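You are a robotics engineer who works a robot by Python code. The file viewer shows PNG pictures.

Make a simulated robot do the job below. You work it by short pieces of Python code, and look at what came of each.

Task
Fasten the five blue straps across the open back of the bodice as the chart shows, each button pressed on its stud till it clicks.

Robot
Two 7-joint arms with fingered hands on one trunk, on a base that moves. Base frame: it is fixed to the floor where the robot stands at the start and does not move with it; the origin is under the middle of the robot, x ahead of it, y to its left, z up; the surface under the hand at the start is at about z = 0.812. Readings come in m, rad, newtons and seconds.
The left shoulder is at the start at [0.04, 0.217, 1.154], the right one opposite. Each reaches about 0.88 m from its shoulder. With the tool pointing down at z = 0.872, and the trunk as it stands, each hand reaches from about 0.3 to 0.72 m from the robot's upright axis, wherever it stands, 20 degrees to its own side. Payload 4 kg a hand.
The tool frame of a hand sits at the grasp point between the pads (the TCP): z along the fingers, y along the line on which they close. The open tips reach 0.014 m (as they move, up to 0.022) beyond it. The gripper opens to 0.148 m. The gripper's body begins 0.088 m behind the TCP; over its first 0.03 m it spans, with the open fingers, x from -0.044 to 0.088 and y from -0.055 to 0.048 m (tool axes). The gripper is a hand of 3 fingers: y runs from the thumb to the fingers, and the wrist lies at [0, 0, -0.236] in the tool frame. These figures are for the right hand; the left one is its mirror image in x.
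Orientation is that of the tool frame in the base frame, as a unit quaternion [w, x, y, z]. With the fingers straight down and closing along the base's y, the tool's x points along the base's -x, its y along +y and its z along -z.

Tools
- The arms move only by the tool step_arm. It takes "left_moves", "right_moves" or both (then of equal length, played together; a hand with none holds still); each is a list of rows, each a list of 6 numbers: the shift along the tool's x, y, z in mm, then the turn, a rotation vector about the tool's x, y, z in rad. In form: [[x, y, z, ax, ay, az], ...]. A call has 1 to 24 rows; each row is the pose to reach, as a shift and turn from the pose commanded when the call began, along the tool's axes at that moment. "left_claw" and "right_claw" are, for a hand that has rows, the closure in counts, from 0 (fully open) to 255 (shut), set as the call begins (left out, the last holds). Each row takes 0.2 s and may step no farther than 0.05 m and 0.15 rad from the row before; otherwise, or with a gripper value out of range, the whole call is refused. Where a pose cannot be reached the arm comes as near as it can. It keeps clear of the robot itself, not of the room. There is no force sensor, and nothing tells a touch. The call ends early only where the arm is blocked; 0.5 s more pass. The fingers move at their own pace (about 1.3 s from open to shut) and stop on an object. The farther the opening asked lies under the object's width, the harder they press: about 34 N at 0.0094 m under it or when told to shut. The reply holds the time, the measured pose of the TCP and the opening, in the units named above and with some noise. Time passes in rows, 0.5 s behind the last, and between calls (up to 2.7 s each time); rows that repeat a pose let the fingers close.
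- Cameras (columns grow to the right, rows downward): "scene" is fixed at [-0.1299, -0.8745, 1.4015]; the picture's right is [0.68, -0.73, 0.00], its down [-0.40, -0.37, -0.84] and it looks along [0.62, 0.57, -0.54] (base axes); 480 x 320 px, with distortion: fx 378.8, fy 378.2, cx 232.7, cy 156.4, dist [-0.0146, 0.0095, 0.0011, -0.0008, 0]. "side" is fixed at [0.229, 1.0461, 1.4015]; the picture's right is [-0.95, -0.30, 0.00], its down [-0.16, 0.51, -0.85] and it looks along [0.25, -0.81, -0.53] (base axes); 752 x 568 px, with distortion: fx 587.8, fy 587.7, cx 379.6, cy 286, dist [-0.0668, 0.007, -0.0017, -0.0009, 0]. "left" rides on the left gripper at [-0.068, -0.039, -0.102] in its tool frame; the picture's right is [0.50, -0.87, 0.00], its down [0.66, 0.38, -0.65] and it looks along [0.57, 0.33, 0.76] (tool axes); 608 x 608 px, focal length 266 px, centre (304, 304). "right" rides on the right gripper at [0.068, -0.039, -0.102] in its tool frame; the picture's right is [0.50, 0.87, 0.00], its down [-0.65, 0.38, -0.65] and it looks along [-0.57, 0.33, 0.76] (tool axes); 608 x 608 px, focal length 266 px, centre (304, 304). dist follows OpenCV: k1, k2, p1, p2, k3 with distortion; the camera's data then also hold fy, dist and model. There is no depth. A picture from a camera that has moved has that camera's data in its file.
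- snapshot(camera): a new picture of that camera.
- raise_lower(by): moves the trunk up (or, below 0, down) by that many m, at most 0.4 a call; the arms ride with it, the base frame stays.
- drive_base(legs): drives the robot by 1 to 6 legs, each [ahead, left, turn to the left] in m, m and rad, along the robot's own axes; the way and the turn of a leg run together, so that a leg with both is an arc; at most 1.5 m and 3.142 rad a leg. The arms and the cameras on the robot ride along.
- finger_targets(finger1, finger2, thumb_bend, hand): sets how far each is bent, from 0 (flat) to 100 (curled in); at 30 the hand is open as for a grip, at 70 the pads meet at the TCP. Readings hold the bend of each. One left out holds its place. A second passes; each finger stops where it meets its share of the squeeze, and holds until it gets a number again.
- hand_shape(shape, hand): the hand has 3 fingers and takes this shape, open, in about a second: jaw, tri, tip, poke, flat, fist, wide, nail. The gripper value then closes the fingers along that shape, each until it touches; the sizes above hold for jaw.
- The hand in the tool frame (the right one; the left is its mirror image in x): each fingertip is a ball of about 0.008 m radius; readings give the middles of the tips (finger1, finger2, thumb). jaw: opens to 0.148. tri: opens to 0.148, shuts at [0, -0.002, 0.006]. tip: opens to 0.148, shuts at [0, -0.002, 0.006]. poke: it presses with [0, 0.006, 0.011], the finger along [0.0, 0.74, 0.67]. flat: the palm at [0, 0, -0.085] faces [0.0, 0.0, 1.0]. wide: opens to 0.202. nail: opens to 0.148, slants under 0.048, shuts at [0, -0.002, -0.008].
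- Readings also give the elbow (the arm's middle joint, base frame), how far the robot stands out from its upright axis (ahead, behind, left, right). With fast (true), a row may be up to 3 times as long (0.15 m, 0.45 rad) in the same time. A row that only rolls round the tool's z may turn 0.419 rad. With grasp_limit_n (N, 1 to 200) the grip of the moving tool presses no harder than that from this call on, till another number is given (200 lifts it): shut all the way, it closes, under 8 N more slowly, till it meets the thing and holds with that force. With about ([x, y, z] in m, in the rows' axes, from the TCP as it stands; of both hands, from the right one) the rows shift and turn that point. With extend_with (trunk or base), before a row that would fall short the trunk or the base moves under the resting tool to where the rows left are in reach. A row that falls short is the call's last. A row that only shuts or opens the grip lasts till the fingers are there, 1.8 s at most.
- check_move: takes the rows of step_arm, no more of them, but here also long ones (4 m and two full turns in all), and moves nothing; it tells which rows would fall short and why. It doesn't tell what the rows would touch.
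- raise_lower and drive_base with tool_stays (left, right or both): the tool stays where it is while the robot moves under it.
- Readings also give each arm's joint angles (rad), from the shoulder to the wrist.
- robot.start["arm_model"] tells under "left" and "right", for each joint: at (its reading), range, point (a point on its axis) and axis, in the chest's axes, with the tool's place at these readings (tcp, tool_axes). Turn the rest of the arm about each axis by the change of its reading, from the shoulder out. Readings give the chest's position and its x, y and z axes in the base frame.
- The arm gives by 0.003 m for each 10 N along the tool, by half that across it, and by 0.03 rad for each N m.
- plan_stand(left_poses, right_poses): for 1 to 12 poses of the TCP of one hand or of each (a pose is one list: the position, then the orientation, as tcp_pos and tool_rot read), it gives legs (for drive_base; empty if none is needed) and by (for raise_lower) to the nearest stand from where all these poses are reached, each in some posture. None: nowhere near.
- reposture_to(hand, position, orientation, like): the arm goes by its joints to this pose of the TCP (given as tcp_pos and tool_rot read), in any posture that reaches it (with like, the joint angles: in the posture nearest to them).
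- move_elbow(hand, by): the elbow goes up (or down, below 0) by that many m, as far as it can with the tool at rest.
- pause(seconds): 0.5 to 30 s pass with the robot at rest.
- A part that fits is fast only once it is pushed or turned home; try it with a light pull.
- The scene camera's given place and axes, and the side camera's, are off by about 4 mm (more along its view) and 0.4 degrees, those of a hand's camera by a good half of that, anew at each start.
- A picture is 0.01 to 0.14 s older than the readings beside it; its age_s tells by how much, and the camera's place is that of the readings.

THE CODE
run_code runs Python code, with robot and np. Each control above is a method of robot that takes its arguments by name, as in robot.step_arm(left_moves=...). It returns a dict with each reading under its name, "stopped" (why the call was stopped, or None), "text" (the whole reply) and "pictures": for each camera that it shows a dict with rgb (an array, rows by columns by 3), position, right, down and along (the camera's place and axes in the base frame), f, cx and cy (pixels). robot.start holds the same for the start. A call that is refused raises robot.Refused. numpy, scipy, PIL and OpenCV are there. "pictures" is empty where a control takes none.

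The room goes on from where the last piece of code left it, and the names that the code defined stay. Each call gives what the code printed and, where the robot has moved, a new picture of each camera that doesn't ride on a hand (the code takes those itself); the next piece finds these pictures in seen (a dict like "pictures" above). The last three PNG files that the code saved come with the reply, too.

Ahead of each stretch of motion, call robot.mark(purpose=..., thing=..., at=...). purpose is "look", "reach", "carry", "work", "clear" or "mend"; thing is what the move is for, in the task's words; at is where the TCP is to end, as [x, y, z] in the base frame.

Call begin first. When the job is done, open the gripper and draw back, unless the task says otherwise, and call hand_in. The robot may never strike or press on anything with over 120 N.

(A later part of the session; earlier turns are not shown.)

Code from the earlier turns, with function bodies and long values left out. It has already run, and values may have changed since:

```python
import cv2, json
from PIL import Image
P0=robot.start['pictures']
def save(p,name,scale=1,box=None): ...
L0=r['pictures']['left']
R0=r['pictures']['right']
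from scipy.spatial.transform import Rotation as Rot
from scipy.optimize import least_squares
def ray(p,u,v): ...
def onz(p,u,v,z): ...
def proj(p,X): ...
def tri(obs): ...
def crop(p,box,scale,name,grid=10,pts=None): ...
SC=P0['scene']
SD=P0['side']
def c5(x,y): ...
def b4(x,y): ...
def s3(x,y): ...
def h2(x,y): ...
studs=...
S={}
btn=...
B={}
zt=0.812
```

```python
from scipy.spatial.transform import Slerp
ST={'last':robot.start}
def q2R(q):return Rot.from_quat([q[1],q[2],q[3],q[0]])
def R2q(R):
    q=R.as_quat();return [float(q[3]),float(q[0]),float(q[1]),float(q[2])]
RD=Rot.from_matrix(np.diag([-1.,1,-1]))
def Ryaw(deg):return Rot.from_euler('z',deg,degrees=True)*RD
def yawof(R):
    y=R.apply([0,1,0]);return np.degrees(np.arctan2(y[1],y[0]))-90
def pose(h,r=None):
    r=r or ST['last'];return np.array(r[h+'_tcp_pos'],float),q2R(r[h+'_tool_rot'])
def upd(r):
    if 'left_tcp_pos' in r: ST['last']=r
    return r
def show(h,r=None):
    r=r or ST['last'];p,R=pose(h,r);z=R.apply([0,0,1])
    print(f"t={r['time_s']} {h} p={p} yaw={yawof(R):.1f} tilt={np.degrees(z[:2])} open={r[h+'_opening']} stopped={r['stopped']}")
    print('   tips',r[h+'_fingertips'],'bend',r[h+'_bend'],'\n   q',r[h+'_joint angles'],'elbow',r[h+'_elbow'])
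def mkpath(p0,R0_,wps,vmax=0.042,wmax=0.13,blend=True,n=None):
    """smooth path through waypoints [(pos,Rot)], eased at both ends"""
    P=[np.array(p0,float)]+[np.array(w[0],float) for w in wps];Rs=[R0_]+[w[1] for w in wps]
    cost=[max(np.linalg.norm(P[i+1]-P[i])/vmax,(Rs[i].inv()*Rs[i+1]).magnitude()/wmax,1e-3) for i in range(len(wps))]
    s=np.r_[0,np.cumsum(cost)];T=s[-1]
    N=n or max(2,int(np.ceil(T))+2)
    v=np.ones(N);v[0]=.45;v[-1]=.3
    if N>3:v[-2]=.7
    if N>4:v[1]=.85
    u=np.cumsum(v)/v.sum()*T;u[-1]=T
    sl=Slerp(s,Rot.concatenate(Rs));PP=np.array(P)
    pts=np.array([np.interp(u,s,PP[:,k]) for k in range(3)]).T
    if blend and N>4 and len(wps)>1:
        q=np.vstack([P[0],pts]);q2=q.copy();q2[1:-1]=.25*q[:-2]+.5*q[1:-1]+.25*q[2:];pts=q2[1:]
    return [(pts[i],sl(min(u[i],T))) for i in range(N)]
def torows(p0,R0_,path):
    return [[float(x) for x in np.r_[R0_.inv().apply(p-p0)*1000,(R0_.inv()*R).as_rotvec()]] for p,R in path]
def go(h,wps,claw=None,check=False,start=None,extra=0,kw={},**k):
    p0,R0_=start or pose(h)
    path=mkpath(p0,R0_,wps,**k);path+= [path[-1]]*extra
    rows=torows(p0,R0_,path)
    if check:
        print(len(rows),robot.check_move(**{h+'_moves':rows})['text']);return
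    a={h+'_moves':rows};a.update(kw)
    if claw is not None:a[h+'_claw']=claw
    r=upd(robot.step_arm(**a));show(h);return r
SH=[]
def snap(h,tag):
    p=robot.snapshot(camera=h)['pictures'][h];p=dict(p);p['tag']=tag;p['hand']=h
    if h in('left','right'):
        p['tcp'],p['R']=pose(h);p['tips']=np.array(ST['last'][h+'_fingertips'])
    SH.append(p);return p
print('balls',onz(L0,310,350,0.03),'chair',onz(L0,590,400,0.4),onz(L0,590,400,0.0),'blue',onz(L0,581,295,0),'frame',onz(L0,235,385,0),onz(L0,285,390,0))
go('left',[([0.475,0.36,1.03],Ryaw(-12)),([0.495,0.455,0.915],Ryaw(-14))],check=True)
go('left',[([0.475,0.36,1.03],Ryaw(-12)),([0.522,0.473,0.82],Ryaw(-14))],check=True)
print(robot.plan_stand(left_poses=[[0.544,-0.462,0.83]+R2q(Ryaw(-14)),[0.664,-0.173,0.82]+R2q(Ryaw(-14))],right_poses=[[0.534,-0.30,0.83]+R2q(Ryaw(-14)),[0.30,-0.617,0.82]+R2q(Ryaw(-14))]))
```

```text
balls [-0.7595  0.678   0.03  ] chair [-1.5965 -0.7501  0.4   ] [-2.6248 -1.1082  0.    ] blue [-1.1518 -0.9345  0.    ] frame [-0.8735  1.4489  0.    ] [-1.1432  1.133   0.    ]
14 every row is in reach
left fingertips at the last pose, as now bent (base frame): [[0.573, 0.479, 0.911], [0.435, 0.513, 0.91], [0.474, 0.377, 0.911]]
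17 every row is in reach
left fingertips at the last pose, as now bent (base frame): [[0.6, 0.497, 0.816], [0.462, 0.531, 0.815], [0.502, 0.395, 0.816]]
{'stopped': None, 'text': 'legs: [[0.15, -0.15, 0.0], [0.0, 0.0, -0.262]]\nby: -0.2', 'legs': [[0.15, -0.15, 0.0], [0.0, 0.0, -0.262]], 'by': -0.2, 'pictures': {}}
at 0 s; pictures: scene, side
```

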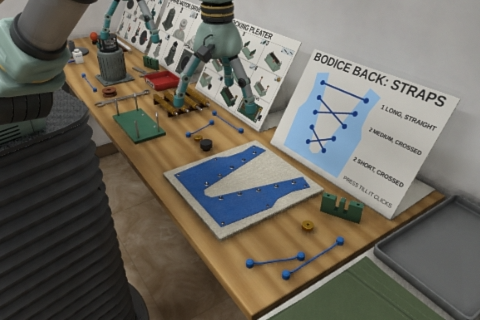

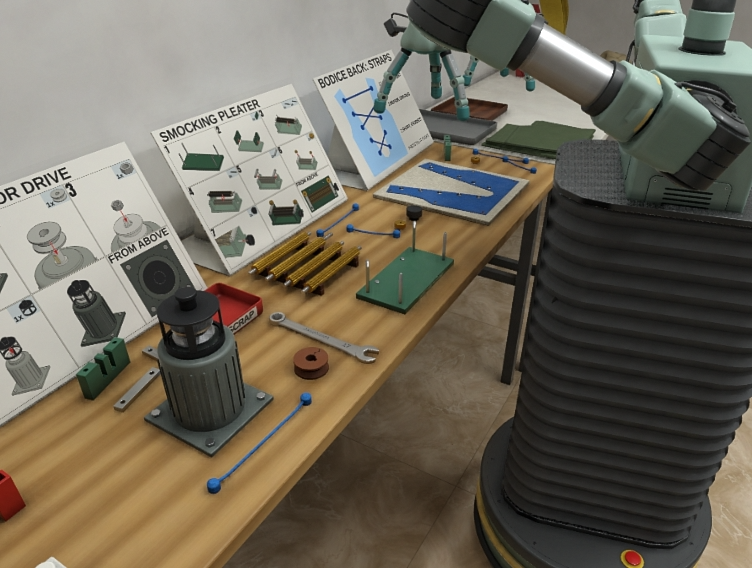

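```python
for p,h in((L0,'left'),(R0,'right')):
    p['hand']=h;p['tcp'],p['R']=pose(h,robot.start);p['tips']=np.array(robot.start[h+'_fingertips']);p['tag']='start'
robot.mark(purpose='reach',thing='button of the long blue strap',at=[0.522,0.473,0.828])
r=go('left',[([0.475,0.34,1.03],Ryaw(-11)),([0.502,0.460,0.905],Ryaw(-14))],claw=195)
L1=snap('left','E1 hi');save(L1,'a.png',2)
print({a:b for a,b in L1.items() if a not in('rgb','R')})
```

```text
t=4.1 left p=[0.501  0.4627 0.9081] yaw=-13.8 tilt=[ 0.2137 -0.1412] open=0.0345 stopped=None
   tips [[-0.0222, 0.0127, 0.0062], [0.0216, 0.012, 0.0059], [-0.0002, -0.0251, 0.0053]] bend [61.0, 61.0, 60.0] 
   q [1.792, 1.101, -1.934, 1.485, -1.972, 1.689, -1.969] elbow [0.2281, 0.5308, 1.1863]
{'position': array([0.5567, 0.408 , 1.0085]), 'right': array([-0.6927, -0.7212, -0.0032]), 'down': array([-0.5487,  0.5241,  0.6513]), 'along': array([-0.4682,  0.453 , -0.7588]), 'f': 266.0, 'cx': 304.0, 'cy': 304.0, 'age_s': 0.028, 'tag': 'E1 hi', 'hand': 'left', 'tcp': array([0.501 , 0.4627, 0.9081]), 'tips': array([[-0.0222,  0.0127,  0.0062],
       [ 0.0216,  0.012 ,  0.0059],
       [-0.0002, -0.0251,  0.0053]])}
at 4 s; pictures: scene, side, a.png
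```

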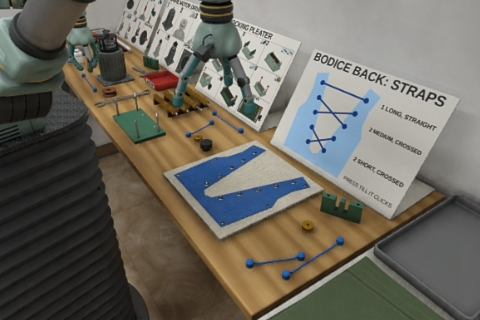

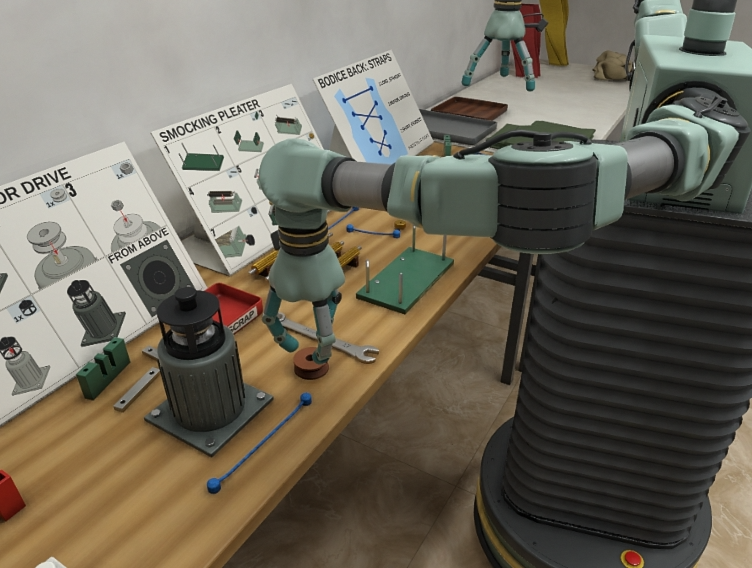

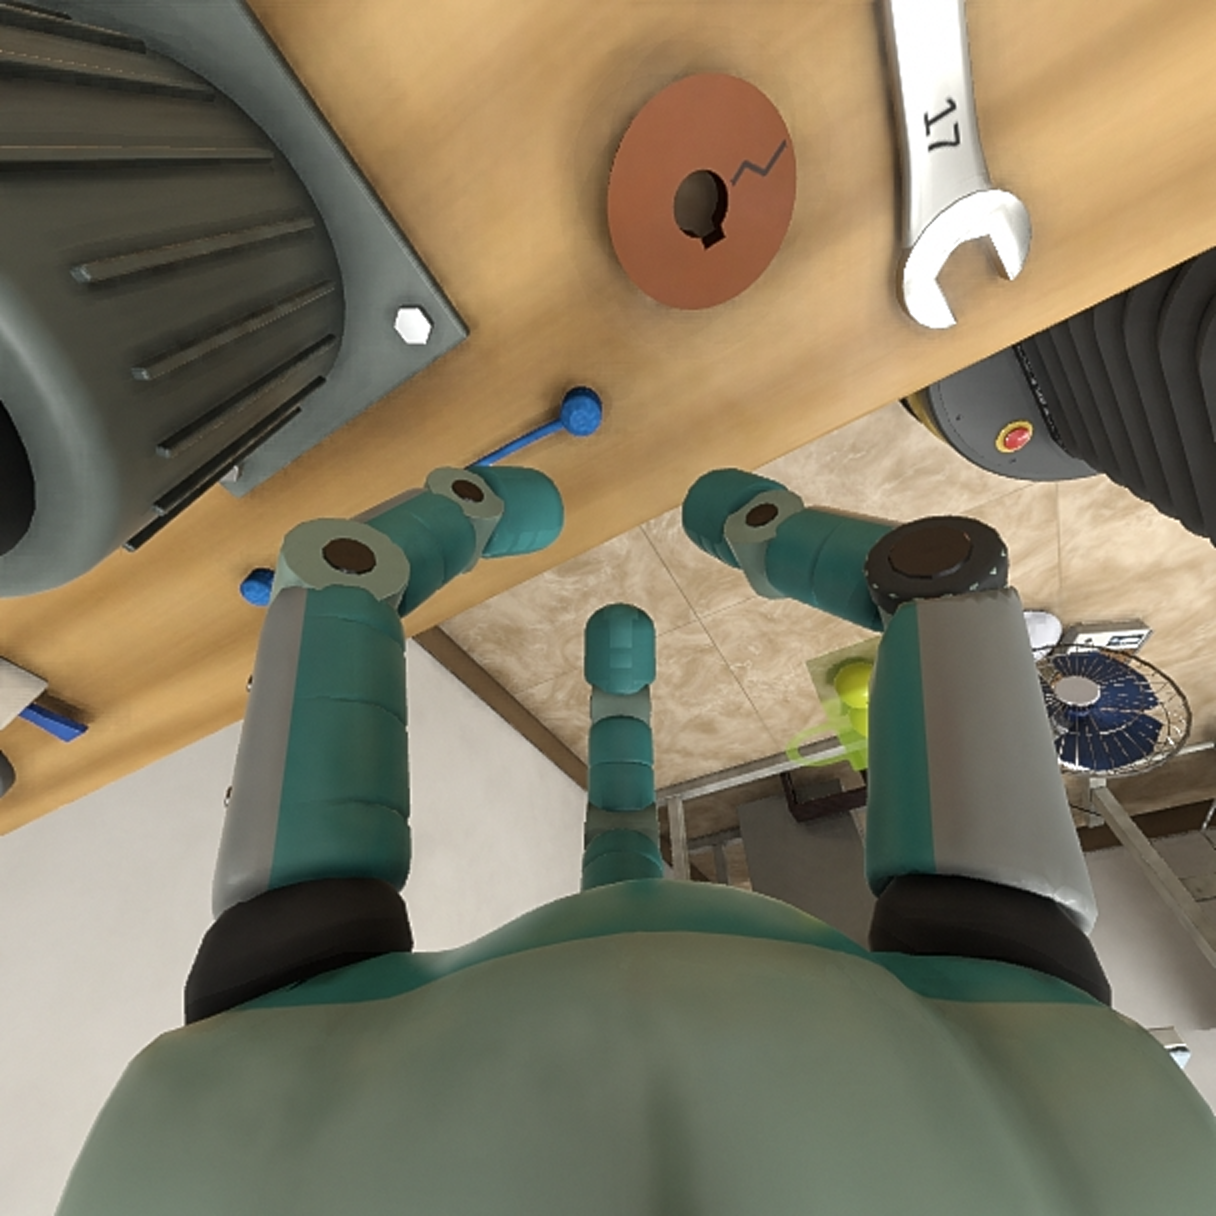

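```python
def tipsW(p):return p['tcp']+p['R'].apply(p['tips'])
a=crop(L1,(200,180,420,380),5,'a.png',pts=proj(L1,tipsW(L1)))
i1=crop(L0,(70,150,190,310),4,None,pts=proj(L0,tipsW(L0)));i2=crop(L0,(440,150,560,310),4,None,pts=proj(L0,tipsW(L0)));i3=crop(L0,(260,330,360,490),4,None,pts=proj(L0,tipsW(L0)))
Image.fromarray(np.hstack([i1,i3,i2])).save('b.png')
SD1=seen['side'];SC1=seen['scene']
crop(SD1,(240,260,390,420),7,'c.png',pts=proj(SD1,tipsW(L1)))
for p in (L0,L1,R0):
    Rc=np.array([p['right'],p['down'],p['along']]).T
    print(p['R'].inv().apply(p['position']-p['tcp']), (p['R'].inv().as_matrix()@Rc).T.ravel())
print(onz(L1,290.3,206,0.822))
```

```text
[-0.0666 -0.0402 -0.1018] [ 0.5006 -0.8657  0.0022  0.6581  0.3788 -0.6508  0.5626  0.3272  0.7593]
[-0.0675 -0.04   -0.1001] [ 0.501  -0.8654  0.0024  0.655   0.3773 -0.6546  0.5658  0.3296  0.7559]
[ 0.0694 -0.0398 -0.1003] [ 0.4989  0.8667  0.0001 -0.6552  0.3774 -0.6546 -0.5673  0.3265  0.756 ]
[0.5137 0.4635 0.822 ]
at 4 s; pictures: a.png, b.png, c.png
```

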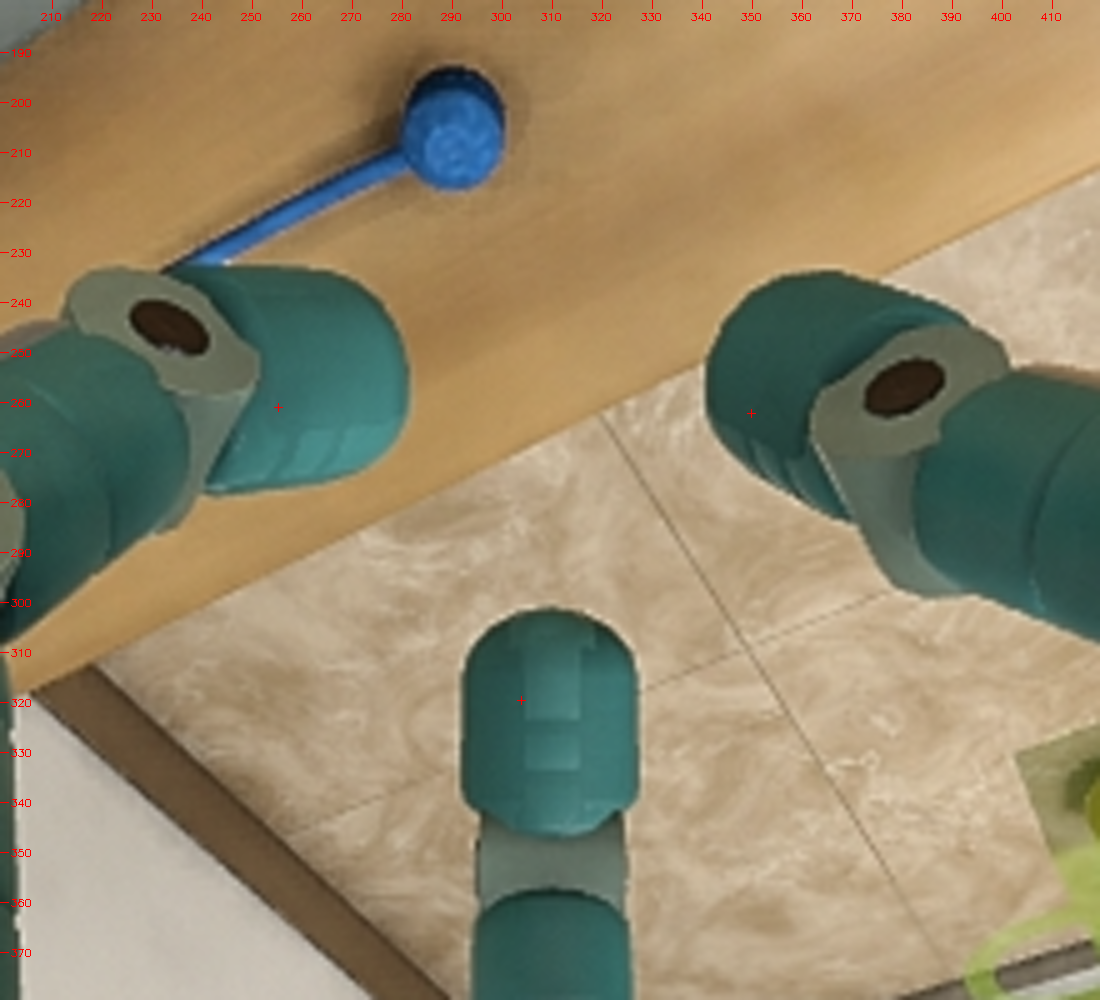

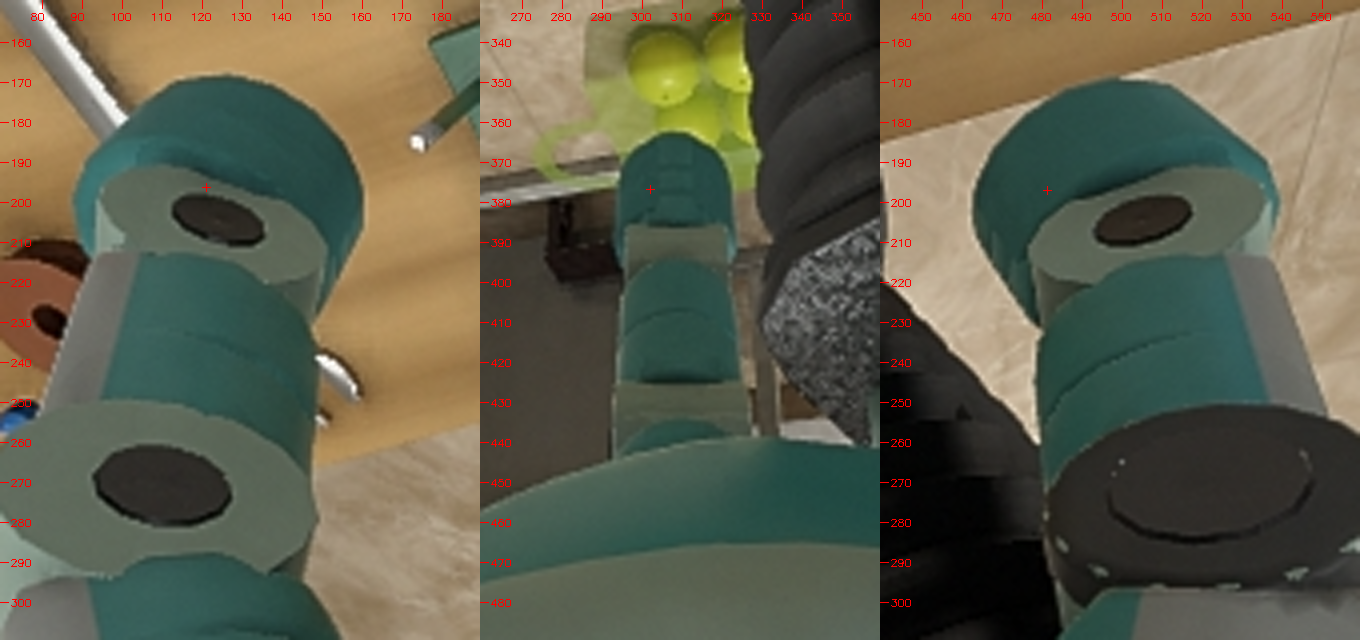

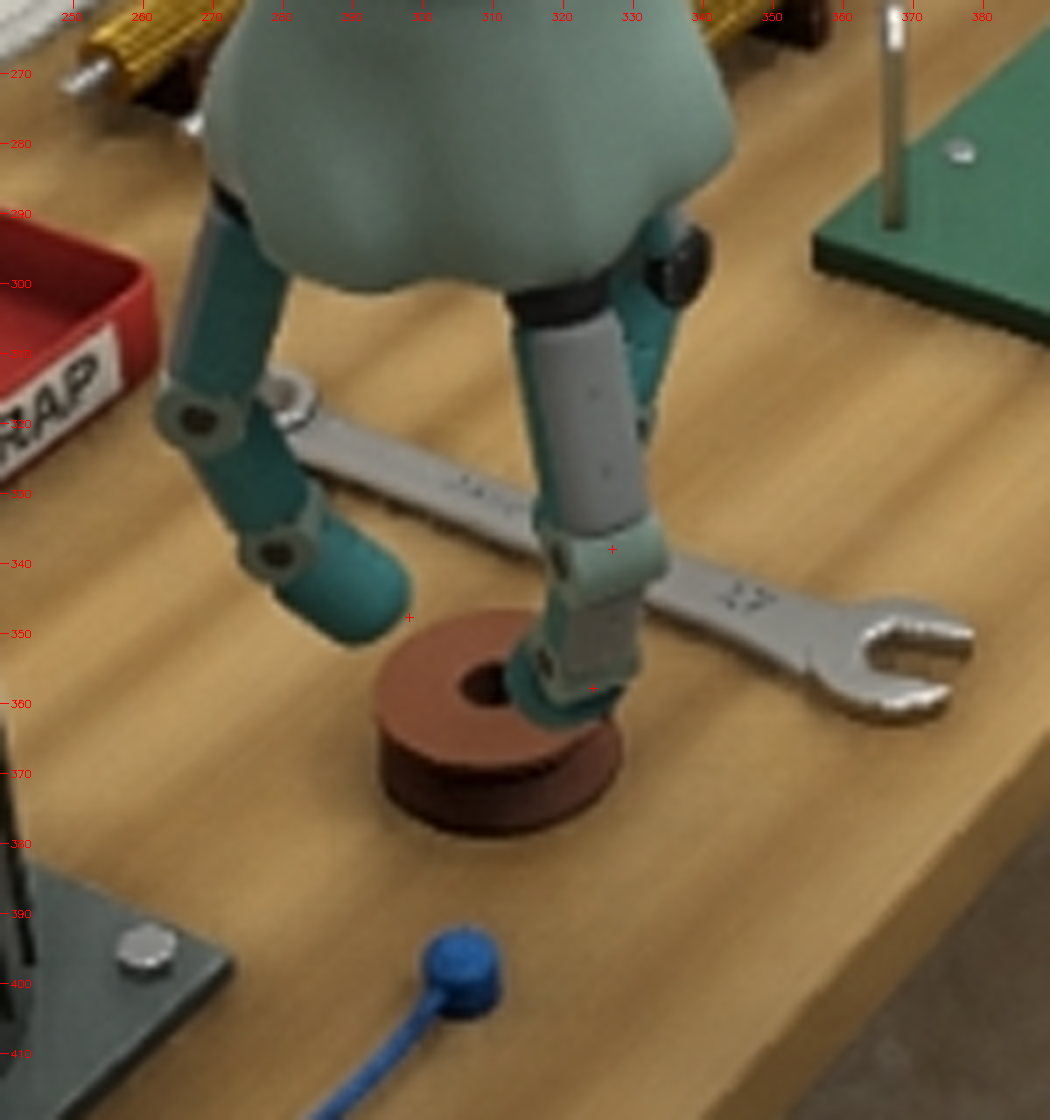

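```python
for i in range(4):
    r=robot.snapshot(camera='left');p=r['pictures']['left']
    print(list(r.keys()),p['position'],p['right'],p['along'],p['age_s'],np.abs(p['rgb'].astype(int)-L1['rgb']).mean())
print(ST['last']['text'])
```

```text
['stopped', 'text', 'taken', 'pictures'] [0.5567 0.408  1.0085] [-0.6927 -0.7212 -0.0032] [-0.4682  0.453  -0.7588] 0.028 12.038602622922438
['stopped', 'text', 'taken', 'pictures'] [0.5567 0.408  1.0085] [-0.6927 -0.7212 -0.0032] [-0.4682  0.453  -0.7588] 0.028 1.9620637479801477
['stopped', 'text', 'taken', 'pictures'] [0.5567 0.408  1.0085] [-0.6927 -0.7212 -0.0032] [-0.4682  0.453  -0.7588] 0.028 18.55653873066713
['stopped', 'text', 'taken', 'pictures'] [0.5567 0.408  1.0085] [-0.6927 -0.7212 -0.0032] [-0.4682  0.453  -0.7588] 0.028 14.448059138388736
time_s: 4.1
left_tcp_pos: [0.501, 0.4627, 0.9081]
left_tool_rot: [0.002, 0.12, 0.993, -0.001]
left_opening: 0.0345
left_shape: jaw
left_bend: [61.0, 61.0, 60.0]
left_fingertips: [[-0.0222, 0.0127, 0.0062], [0.0216, 0.012, 0.0059], [-0.0002, -0.0251, 0.0053]]
left_joint angles: [1.792, 1.101, -1.934, 1.485, -1.972, 1.689, -1.969]
left_elbow: [0.2281, 0.5308, 1.1863]
right_tcp_pos: [0.3677, -0.3698, 1.0842]
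right_tool_rot: [-0.001, 0.0, 1.0, 0.001]
right_opening: 0.148
right_shape: jaw
right_bend: [30.0, 30.0, 30.0]
right_fingertips: [[0.0715, 0.0411, 0.0058], [-0.071, 0.0412, 0.0061], [-0.0005, -0.0819, 0.0064]]
right_joint angles: [-0.182, 2.347, 0.176, 2.04, -1.29, 1.419, 1.646]
right_elbow: [0.1154, -0.4718, 1.4055]
left joints allow a turn about the tool's z of: [1.047, -5.411]
trunk travel left (down, up): [-0.325, 0.181]
robot x, y, heading: [-0.0023, 0.0042, 0.002]
stands out: [0.583, 0.276, 0.599, 0.552]
chest position: [0.0041, -0.0001, 1.1549]
chest axes: [[1.0, 0.0, -0.0034], [0.0, 1.0, -0.0004], [0.0034, 0.0004, 1.0]]
at 4 s; pictures: none, as the robot has not moved
```

```python
R1=snap('right','rest')
print({a:b for a,b in R1.items() if a in('position','right','down','along')})
print({a:b for a,b in R0.items() if a in('position','right','down','along')})
def gray(p):return cv2.cvtColor(p['rgb'],cv2.COLOR_RGB2GRAY)
pts=np.array([[304.3,158.4],[272.7,180],[243.3,199],[340.2,196],[321.8,225.5],[280,295],[192.7,234],[279,71],[398,212]],np.float32)
def nrm(g):
    g=g.astype(np.float32);g=(g-cv2.GaussianBlur(g,(0,0),6))/np.mean(g)*150+128;return np.clip(g,0,255).astype(np.uint8)
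q,st,_=cv2.calcOpticalFlowPyrLK(nrm(gray(R0)),nrm(gray(R1)),pts,None,winSize=(21,21),maxLevel=1)
for a,b in zip(pts,q):print(b-a,proj(R1,onz(R0,*a,0.82))-a)
NOM={}
for h,s in(('left',-1),('right',1)):
    t=np.array([s*0.068,-0.039,-0.102])
    NOM[h]=t
crop(L0,(0,190,180,300),6,'a.png')
crop(L1,(160,20,540,200),3,'b.png')
```

```text
{'position': array([ 0.2983, -0.409 ,  1.185 ]), 'right': array([-0.5   ,  0.866 ,  0.0036]), 'down': array([0.6571, 0.3767, 0.6528]), 'along': array([ 0.564 ,  0.3288, -0.7575])}
{'position': array([ 0.2987, -0.4106,  1.1848]), 'right': array([-0.4989,  0.8667,  0.0026]), 'down': array([0.6565, 0.3761, 0.654 ]), 'along': array([ 0.5658,  0.328 , -0.7565])}
[-1.3857 -0.3681] [-1.6796  0.0707]
[-1.3328 -0.1414] [-1.6215  0.0336]
[-1.2341 -0.3904] [-1.5866  0.0097]
[-1.2238 -0.373 ] [-1.5934  0.1067]
[-1.0981 -0.3065] [-1.5043  0.0934]
[-0.9184 -0.2769] [-1.3291  0.1201]
[-1.1947 -0.1649] [-1.5582 -0.0051]
[-1.666  -0.4758] [-1.8963  0.0767]
[-1.2185 -0.2348] [-1.5986  0.16  ]
at 4 s; pictures: a.png, b.png
```

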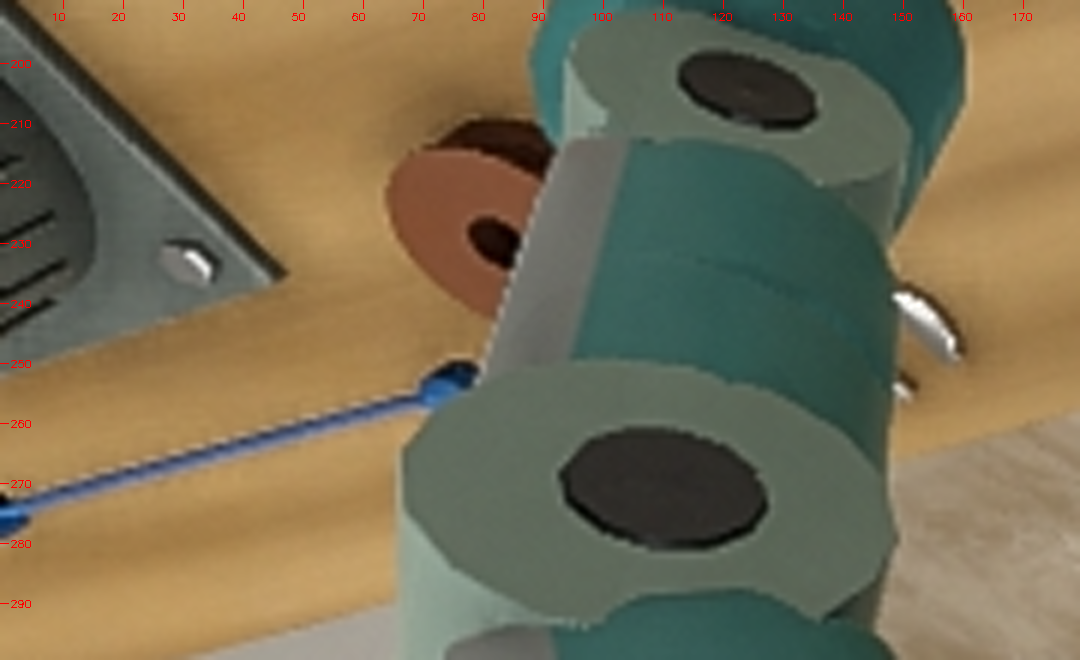

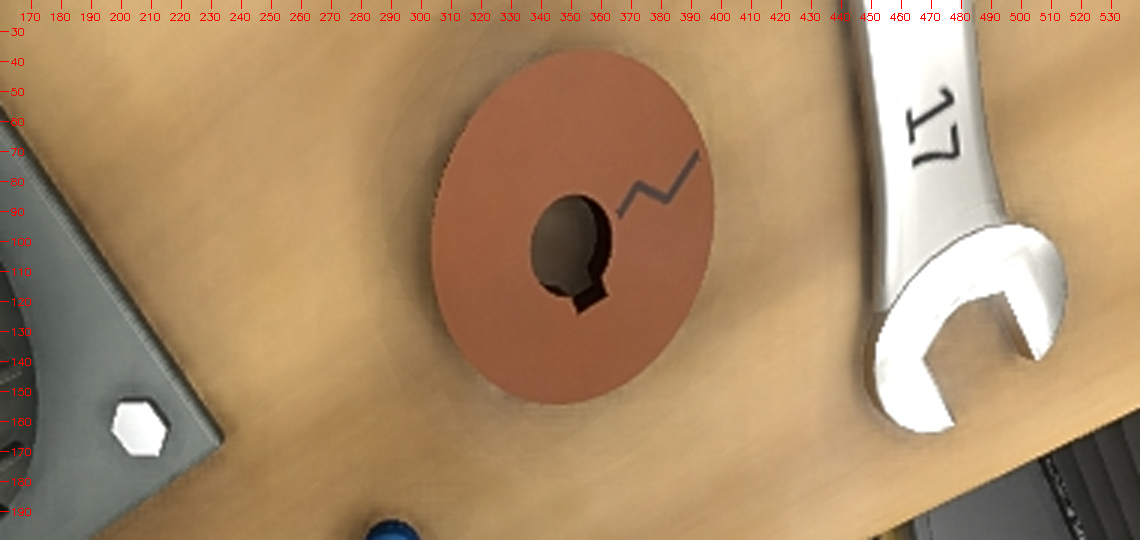

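```python
def Rcam(p):
    M=np.array([p['right'],p['down'],p['along']],float).T
    U,_,V=np.linalg.svd(M);return U@V
def nomR(h):
    s=-1 if h=='left' else 1
    hz=np.array([-s*np.cos(np.pi/6),0.5,0]);el=np.arcsin(0.6545)
    al=hz*np.sin(el)+np.array([0,0,1])*np.cos(el);dn=hz*np.cos(el)-np.array([0,0,1])*np.sin(el)
    return np.array([np.cross(dn,al),dn,al]).T
print(nomR('left').T,nomR('right').T)
def corr(p,e,e2=None):
    R=Rcam(p);t=np.array(p['position'],float)
    if e2 is not None:
        t=t+R@e2[:3];R=R@Rot.from_rotvec(e2[3:]).as_matrix()
    t=t+R@e[:3];R=R@Rot.from_rotvec(e[3:]).as_matrix()
    q=dict(p);q['position']=t;q['right'],q['down'],q['along']=R.T;return q
def toolcam(h):
    R=nomR(h);return dict(position=NOM[h],right=R[:,0],down=R[:,1],along=R[:,2],f=266.,cx=304.,cy=304.)
SC['hand']='scene';SD['hand']='side';SC['tag']='sc';SD['tag']='sd'
OBS={}
for k,o in list(studs.items())+list(btn.items()):OBS[k]=[(p,u,v,0.6 if k[0] in 'LR' else 0.9) for p,u,v in o]
def add(k,p,u,v,s=0.5):OBS.setdefault(k,[]).append((p,u,v,s))
def z(x,y,x0,y0,s):return (x0+x/s-.5,y0+y/s-.5)
add('E1',L1,*z(455,128,200,180,5));add('E2',L1,*h2(259,586),1.5)
add('bolt',L1,*z(139,428,160,20,3));add('bolt',L0,*z(185,264,0,190,6));add('bolt',SD,*z(146,946,240,260,7))
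add('mcor',L1,*z(221,440,160,20,3));add('mcor',L0,*z(275,281,0,190,6),.8);add('mcor',SD,*z(234,962,240,260,7),.8)
add('pul',L1,*z(571,245,160,20,3));add('pul',L0,*z(497,242,0,190,6),.8);add('pul',SD,*z(492,683,240,260,7));add('pul',SC,*s3(327,270),.8)
add('pin',R0,*b4(1034,328));add('pin',L0,*h2(1020,227));add('pin',SC,*s3(534,525));add('pin',SD,*c5(916,411))
add('bcor',R0,*h2(857,425),.8);add('bcor',L0,*h2(955,293),.8);add('bcor',SC,*s3(490,521),.8);add('bcor',SD,*c5(944,461),.8)
# fingertip ball centres: (hand, radial, finger angle in tool frame, u, v, sigma)
FING=[('left',0.0252,150,259.5,254.5,1.),('left',0.0252,-90,363.3,255.3,1.),('left',0.0252,30,309.8,318.5,.8)]
SYM=[('left',(110.2,270.4),None),]
def BA(verbose=True,extra=None):
    cams=['left','right','scene','side'];pics=[]
    for o in OBS.values():
        for p,*_ in o:
            if p['hand'] in('left','right') and not any(p is q for q in pics):pics.append(p)
    keys=list(OBS);X0=[]
    for k in keys:
        X0.append(PT[k] if k in PT else tri([o[:3] for o in OBS[k]])[0])
    nP=len(pics);x0=np.r_[np.zeros(24+6*nP+2),np.ravel(X0)]
    idx={id(p):i for i,p in enumerate(pics)}
    def un(x):
        return dict(zip(cams,x[:24].reshape(4,6))),x[24:24+6*nP].reshape(nP,6),x[24+6*nP:26+6*nP],dict(zip(keys,x[26+6*nP:].reshape(-1,3)))
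    def res(x):
        E,N,fo,X=un(x);r=[]
        for c in cams:
            r+=list(E[c]/(np.r_[[.003]*3,[.005]*3] if c in cams[:2] else np.r_[.005,.005,.008,[.008]*3]))
        r+=list((N/np.r_[[.0005]*3,[.001]*3]).ravel())
        C={id(p):corr(p,E[p['hand']],N[i]) for i,p in enumerate(pics)}
        for k in keys:
            for p,u,v,s in OBS[k]:
                if id(p) not in C:C[id(p)]=corr(p,E[p['hand']])
                r+=list((proj(C[id(p)],X[k])-[u,v])/s)
        r+=[(fo[0]-.0014)/.001,(fo[1]+.0014)/.001]
        for h,rad,ang,u,v,s in FING:
            a=np.radians(ang);P=np.array([(rad+fo[0])*np.cos(a),(rad+fo[0])*np.sin(a),.006+fo[1]])
            r+=list((proj(corr(toolcam(h),E[h]),P)-[u,v])/s)
        for h,a,b in SYMP:
            c=corr(toolcam(h),E[h]);sg=-1 if h=='left' else 1
            n=np.array([.5,sg*np.cos(np.pi/6),0]);M=np.eye(3)-2*np.outer(n,n)
            o1,d1=ray(c,*a);o2,d2=ray(c,*b);o2=M@o2;d2=M@d2
            P1=o1+d1*((a[0]<304 and 1 or 1)*SYMD[(h,a)]/(d1@c['along']))
            w=P1-o2;w=w-d2*(w@d2);r+=list(w/.0004)
        if extra:r+=list(extra(E,X))
        return np.array(r)
    s=least_squares(res,x0,x_scale=1e-3,loss='soft_l1',f_scale=2.)
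    E,N,fo,X=un(s.x);cov=np.linalg.pinv(s.jac.T@s.jac);sd=np.sqrt(np.diag(cov));Es,_,_,Xs=un(sd)
    PT.update(X);ERR.update(E)
    for i,p in enumerate(pics):p['noise']=N[i]
    if verbose:
        print('cost',s.cost,'n',len(s.fun),'fo',fo)
        for c in cams:print(c,E[c]*1000,'+-',Es[c]*1000)
        for k in keys:
            if verbose is True or k in verbose:
                print(k,X[k],'+-',np.round(Xs[k]*1000,1),[tuple(np.round(proj(corr(p,E[p['hand']],p.get('noise')),X[k])-[u,v],1).tolist()) for p,u,v,_ in OBS[k]])
PT={};ERR={};SYMP=[];SYMD={}
def sym(h,a,b,d):SYMP.append((h,a,b));SYMD[(h,a)]=d
sym('left',z(169,328,200,180,5),z(904,388,200,180,5),0.1)
BA()
```

```text
[[ 0.5    -0.866   0.    ]
 [ 0.6548  0.378  -0.6545]
 [ 0.5668  0.3272  0.7561]] [[ 0.5     0.866   0.    ]
 [-0.6548  0.378  -0.6545]
 [-0.5668  0.3272  0.7561]]
cost 38.85356285419077 n 211 fo [ 0.0023 -0.0015]
left [-2.4327  2.1718 -0.829   0.725   0.8015 -6.5341] +- [0.4099 0.8112 2.0862 3.609  2.352  2.8446]
right [ 2.7825 -0.2862  1.7171  1.6815 -1.131   2.0716] +- [2.2086 2.3049 2.0457 3.7145 2.9053 3.2742]
scene [ 0.5885  3.9623 -3.272  -8.7525 -5.6353  1.9073] +- [3.4487 4.0636 5.4498 3.7796 2.9394 4.202 ]
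side [ 5.546   1.9075  4.6107 -7.928   4.4504  1.5911] +- [3.6413 3.9345 5.0279 3.4018 3.3572 4.4526]
R1 [ 0.3663 -0.3672  0.8111] +- [2.  2.1 2.8] [(0.1, 0.1), (-0.0, -0.2), (0.0, 0.2)]
R2 [ 0.409  -0.3902  0.8115] +- [2.1 2.1 2.9] [(-0.0, 0.1), (-0.0, -0.2), (-0.1, 0.4)]
R3 [ 0.4515 -0.4148  0.8121] +- [2.1 2.2 3. ] [(-0.0, 0.0), (-0.0, -0.1), (-0.1, 0.2)]
R4 [ 0.4948 -0.4376  0.8121] +- [2.2 2.3 3. ] [(-0.1, 0.1), (-0.0, -0.0), (-0.1, 0.1)]
R5 [ 0.5374 -0.4615  0.8123] +- [2.4 2.4 3.1] [(0.0, 0.2), (0.3, 0.1), (0.1, 0.1)]
L1 [ 0.382  -0.3009  0.8118] +- [1.9 2.  2.5] [(0.2, 0.1), (0.0, 0.2), (-0.2, 0.2), (0.1, -0.1)]
L2 [ 0.4303 -0.3006  0.8117] +- [2.  2.  2.7] [(-0.0, 0.1), (0.2, 0.1), (0.1, 0.0)]
L3 [ 0.4795 -0.2981  0.8115] +- [2.  2.  2.8] [(-0.1, -0.0), (0.0, 0.1), (-0.2, -0.1)]
L4 [ 0.528  -0.298   0.8117] +- [2.1 2.1 2.8] [(-0.0, -0.0), (0.1, 0.1), (0.0, -0.2)]
L5 [ 0.5773 -0.2959  0.8119] +- [2.1 2.1 2.9] [(0.0, -0.0), (-0.1, -0.1), (-0.1, 0.1)]
A1 [ 0.2671 -0.5475  0.8024] +- [2.8 3.2 3.6] [(0.0, -0.0), (0.0, 0.0)]
A2 [ 0.3537 -0.6114  0.8018] +- [2.4 3.  3.4] [(0.4, -0.6), (-0.7, 0.4), (0.2, -0.3)]
B1 [ 0.2938 -0.6174  0.8021] +- [3.  3.2 3.8] [(0.1, -0.1), (0.1, 0.1)]
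B2 [ 0.4447 -0.6486  0.8029] +- [2.6 3.2 3.5] [(0.2, -0.2), (0.1, 0.1), (0.0, -0.0)]
C1 [ 0.5254 -0.0669  0.8036] +- [1.6 1.5 2.8] [(-0.1, 0.0), (-0.1, -0.3), (0.1, -0.3), (-0.1, -0.1)]
C2 [ 0.6323 -0.0629  0.8034] +- [2.2 2.4 3. ] [(0.1, -0.2), (-0.1, -0.1), (0.1, -0.2)]
D1 [ 0.6567 -0.1719  0.8039] +- [2.4 2.5 3.1] [(-0.0, 0.3), (-0.1, -0.1), (0.1, 0.1)]
D2 [ 0.687  -0.021   0.8041] +- [2.2 2.5 3.1] [(0.2, 0.0), (-0.2, -0.2), (0.3, -0.3)]
E1 [0.5107 0.4716 0.8039] +- [1.3 1.3 2.8] [(-0.1, 0.3), (-0.0, -0.1), (-0.0, 0.0)]
E2 [0.5593 0.6497 0.8037] +- [1.6 2.2 2.9] [(-0.1, -0.1), (-0.3, -0.0), (-0.3, 0.3), (0.8, 0.2)]
bolt [0.5724 0.4907 0.8106] +- [1.2 1.3 2.7] [(-0.1, -0.0), (-0.0, 0.1), (0.2, 0.1)]
mcor [0.5581 0.4819 0.8028] +- [1.2 1.3 2.8] [(-0.0, 0.1), (0.2, -0.4), (-0.1, -0.2)]
pul [0.5326 0.4    0.8191] +- [1.2 1.1 2.5] [(-0.0, -0.1), (-0.1, 0.3), (0.1, 0.1), (-0.0, -0.4)]
pin [ 0.3588 -0.2173  0.8107] +- [1.8 1.7 2.4] [(0.0, -0.1), (0.1, 0.1), (0.3, -0.2), (-0.3, 0.2)]
bcor [ 0.3387 -0.178   0.8072] +- [1.9 1.7 2.5] [(-0.3, -0.2), (-0.2, -0.0), (-0.3, -0.4), (0.2, -0.2)]
at 4 s; pictures: none, as the robot has not moved
```

```python
def C(p):return corr(p,ERR[p['hand']],p.get('noise'))
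def toolof(p):
    q=corr(p,np.zeros(6),p.get('noise'));h=p['hand']
    R=Rot.from_matrix(Rcam(q)@nomR(h).T);return np.array(q['position'])-R.apply(NOM[h]),R
print(toolof(L1)[0],yawof(toolof(L1)[1]),toolof(L0)[0])
a=onz(C(L1),*z(395,165,200,180,5),0.805);b=onz(C(L1),*z(200,258,200,180,5),0.802);c=onz(C(L1),*z(455,140,200,180,5),0.810)
print(a,b,c,np.degrees(np.arctan2(*(b-c)[1::-1])),np.degrees(np.arctan2(*(a-c)[1::-1])))
r=go('left',[([0.511,0.4716,0.845],Ryaw(-15))],claw=206,start=toolof(L1),vmax=0.025)
L2=snap('left','E1 mid');print(toolof(L2)[0],yawof(toolof(L2)[1]))
save(L2,'a.png',2);crop(L2,(220,200,400,360),6,'b.png',pts=[proj(C(L2),PT['E1'])])
```

```text
[0.5006 0.4621 0.9062] -13.840011420323378 [0.4511 0.0257 1.1209]
[0.5134 0.4822 0.805 ] [0.5244 0.5187 0.802 ] [0.5108 0.471  0.81  ] 74.13912983232838 77.19995361628686
t=5.9 left p=[0.5117 0.4704 0.8464] yaw=-14.9 tilt=[0. 0.] open=0.0279 stopped=None
   tips [[-0.0194, 0.011, 0.0062], [0.0193, 0.0108, 0.0054], [-0.0003, -0.0224, 0.0056]] bend [63.0, 62.0, 63.0] 
   q [1.635, 1.063, -1.915, 1.381, -1.932, 1.538, -1.981] elbow [0.2451, 0.5227, 1.1581]
[0.5102 0.47   0.8456] -14.920582906039726
at 6 s; pictures: scene, side, a.png, b.png
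```

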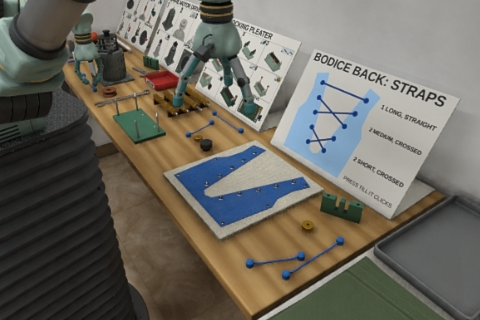

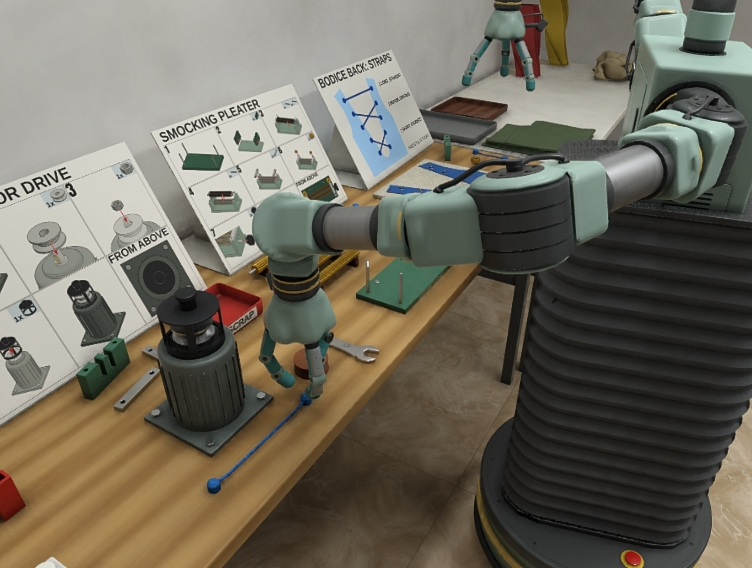

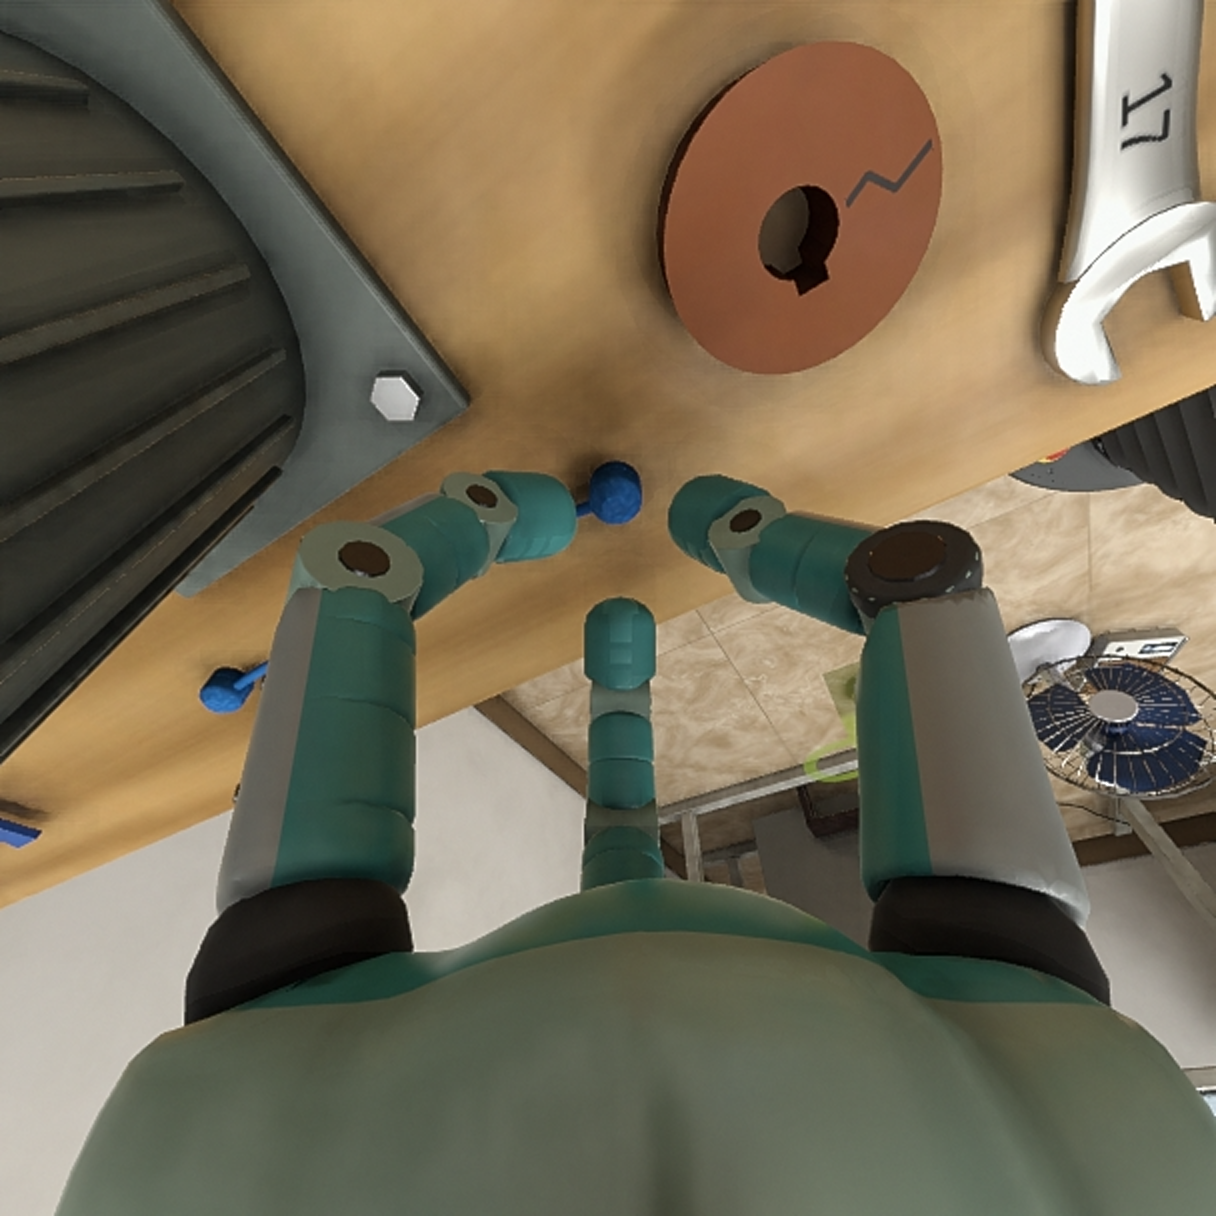

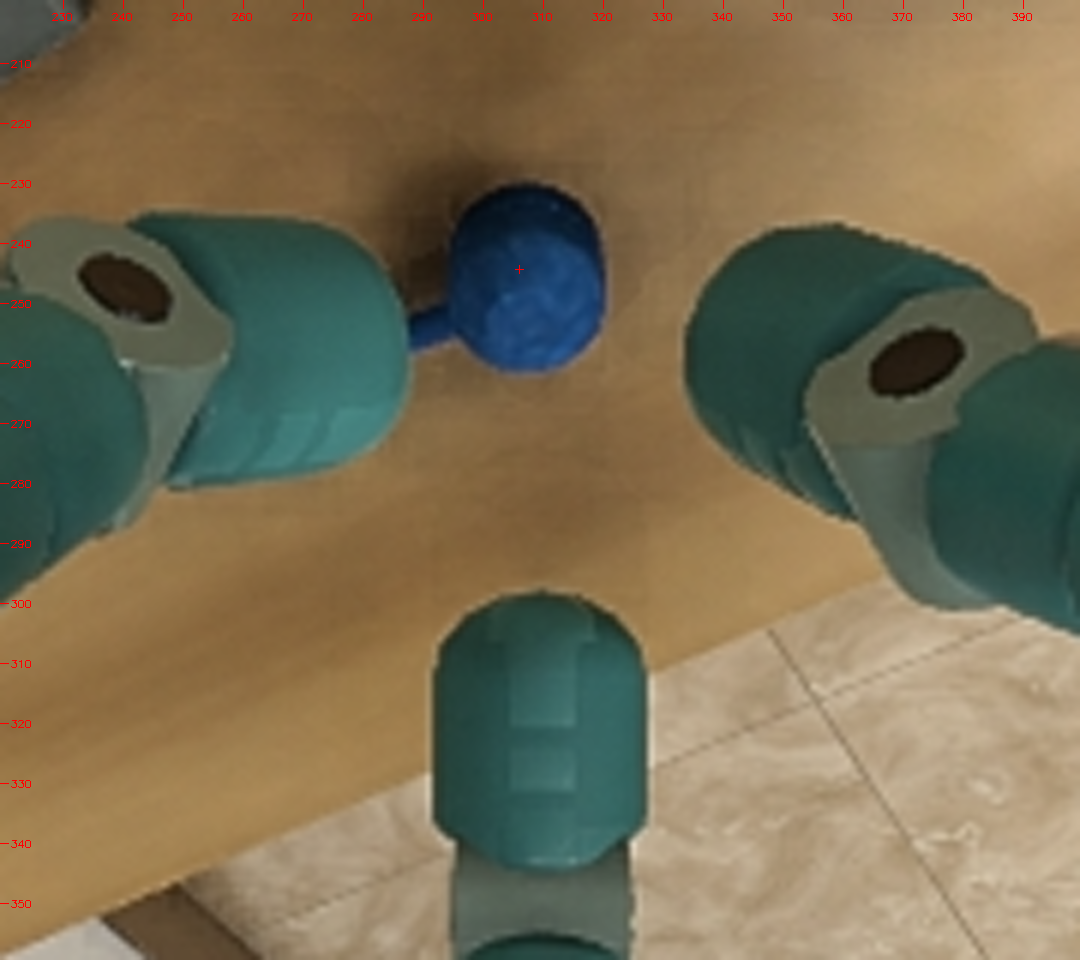

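```python
from scipy.ndimage import map_coordinates
def cylsil(p,c,r,h,dirs,ax=(0,0,1)):
    ax=np.array(ax,float);e1=np.cross(ax,[0.3,0.9,0.1]);e1/=np.linalg.norm(e1);e2=np.cross(ax,e1)
    t=np.linspace(0,2*np.pi,90,endpoint=False);ring=r*(np.outer(np.cos(t),e1)+np.outer(np.sin(t),e2))
    P=np.vstack([c+ring+ax*h/2,c+ring-ax*h/2]);uv=proj(p,P)
    return uv
def blueness(p):
    im=p['rgb'].astype(float)+4
    return (im[...,2]-im[...,0])/(im[...,2]+im[...,0])
def btn_center(p,uv,rad,skip=None,img=None,thr=None):
    """extremes of the blue blob along several directions -> centre"""
    g=blueness(p) if img is None else img
    P=[]
    for a in np.radians(np.arange(0,360,6)):
        s=np.arange(.3*rad,1.7*rad,.1);x=uv[0]+s*np.cos(a);y=uv[1]+s*np.sin(a)
        v=map_coordinates(g,[y,x],order=1);hi=np.median(v[:int(len(v)*.2)]);lo=np.median(v[-int(len(v)*.2):])
        if hi-lo<.3:continue
        i=np.argmax(v<(hi+lo)/2);P.append((x[i],y[i]))
    return np.array(P)
def fitcyl(views,c0,r=.0078,h=.0098,free=False):
    def res(x):
        out=[]
        for p,P in views:
            rr,hh=(x[3],x[4]) if free else (r,h)
            uv=cylsil(p,x[:3],rr,hh,None);hull=cv2.convexHull(uv.astype(np.float32))[:,0].astype(float)
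            hull=uv[cv2.convexHull(uv.astype(np.float32),returnPoints=False)[:,0]]
            e=np.roll(hull,-1,0)-hull;n=np.c_[e[:,1],-e[:,0]];n/=np.linalg.norm(n,axis=1)[:,None]+1e-12
            if np.mean(np.sum(n*(hull-hull.mean(0)),1))<0:n=-n
            out+=list(np.max(np.einsum('pkc,kc->pk',P[:,None]-hull[None],n),1))
        out.append((x[2]-c0[2])/(.02 if len(views)>1 else .0001))
        return np.array(out)
    s=least_squares(res,np.r_[c0,r,h] if free else c0,x_scale=1e-3,loss='cauchy',f_scale=.4,diff_step=1e-6)
    return s.x,np.median(abs(s.fun))
e1=btn_center(L1,(290.5,205),11.5);e2=btn_center(L2,(307.3,245.5),14.5)
print(fitcyl([(C(L1),e1),(C(L2),e2)],PT['E1'],free=True))
for p,e in((L1,e1),(L2,e2)):
    c,_=fitcyl([(C(p),e)],PT['E1']);uv=proj(C(p),c);print(uv,_)
    OBS['E1']=[o for o in OBS['E1'] if o[0] is not p];add('E1',p,*uv,.3)
add('E2',L2,*h2(225,690),1.)
add('bolt',L2,*h2(395,398));add('mcor',L2,*h2(469,405));add('pul',L2,*h2(798,233),.7)
add('crk1',L1,*z(699,152,160,20,3));add('crk1',L2,*h2(932,142));add('crk2',L1,*z(619,217,160,20,3));add('crk2',L2,*h2(847,205))
add('key',L1,*z(578,314,160,20,3));add('key',L2,*h2(802,296))
FING+=[('left',0.0222,150,265.5,257.0,1.),('left',0.0222,-90,355.6,258.8,1.),('left',0.0222,30,309.6,315.5,.8)]
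sym('left',z(125,288,220,200,6),z(917,363,220,200,6),0.1)
BA(['E1','E2','bolt','mcor','pul','crk1','crk2','key','L1','R5','pin','bcor'])
print(toolof(L2)[0])
```

```text
(array([0.5119, 0.4698, 0.8104, 0.0074, 0.0092]), np.float64(0.25876321154469695))
[290.0511 205.7983] 0.26766884264787455
[307.1272 246.3745] 0.12215789508314101
cost 71.78056539066831 n 248 fo [ 0.0021 -0.0017]
left [-2.1444  2.0427 -0.1305  0.3264 -0.1621 -8.9694] +- [0.3207 0.7681 2.0659 3.2658 2.0441 2.6692]
right [3.08   0.0017 2.5153 1.1694 0.0895 2.2959] +- [2.1778 2.2707 2.0551 3.6466 2.8072 3.2234]
scene [ 0.7423  4.3401 -2.1504 -7.9318 -6.4262  2.1016] +- [3.4457 4.0888 5.4021 3.7193 2.9335 4.1612]
side [ 6.6462  1.7577  7.9473 -7.8688  3.4741  2.7409] +- [3.7181 3.8664 4.8875 3.4222 3.4138 4.3252]
R5 [ 0.5376 -0.4602  0.8121] +- [2.3 2.3 3.1] [(0.0, 0.1), (0.2, 0.0), (0.1, 0.1)]
L1 [ 0.3824 -0.2997  0.8114] +- [1.8 1.8 2.5] [(0.2, 0.2), (0.0, 0.3), (-0.2, 0.3), (0.2, -0.1)]
E1 [0.5102 0.4718 0.8051] +- [1.1 1.1 2.4] [(-0.1, 0.3), (-0.1, 0.1), (-0.0, -0.1), (0.0, 0.0)]
E2 [0.5584 0.6489 0.8055] +- [1.3 2.  2.4] [(-0.1, -0.2), (-0.3, -0.1), (-0.2, 0.3), (0.3, 0.7), (0.2, -0.2)]
bolt [0.5715 0.4903 0.812 ] +- [1.  1.2 2.4] [(-0.2, 0.1), (0.1, 0.0), (0.3, 0.0), (0.0, -0.1)]
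mcor [0.557  0.4815 0.8047] +- [1.  1.2 2.5] [(0.2, 0.6), (0.2, -0.2), (0.1, -0.5), (-0.2, -0.4)]
pul [0.5321 0.4002 0.8202] +- [1.1 1.  2.2] [(0.1, -0.0), (-0.3, 0.2), (0.0, 0.2), (-0.0, -0.4), (0.0, -0.0)]
pin [ 0.3592 -0.2162  0.8106] +- [1.7 1.5 2.3] [(0.0, -0.1), (0.1, 0.2), (0.3, -0.2), (-0.2, 0.2)]
bcor [ 0.3391 -0.177   0.8072] +- [1.8 1.6 2.5] [(-0.4, -0.1), (-0.2, 0.0), (-0.2, -0.4), (0.3, -0.2)]
crk1 [0.5271 0.3758 0.8208] +- [1.1 1.2 2.8] [(-0.0, 0.1), (0.0, -0.1)]
crk2 [0.5294 0.3912 0.8206] +- [1.2 1.1 3.1] [(0.1, -0.2), (-0.0, 0.1)]
key [0.523  0.4058 0.8234] +- [1.2 1.  3.1] [(0.1, -0.2), (-0.1, 0.1)]
[0.5107 0.4702 0.8454]
at 6 s; pictures: none, as the robot has not moved
```

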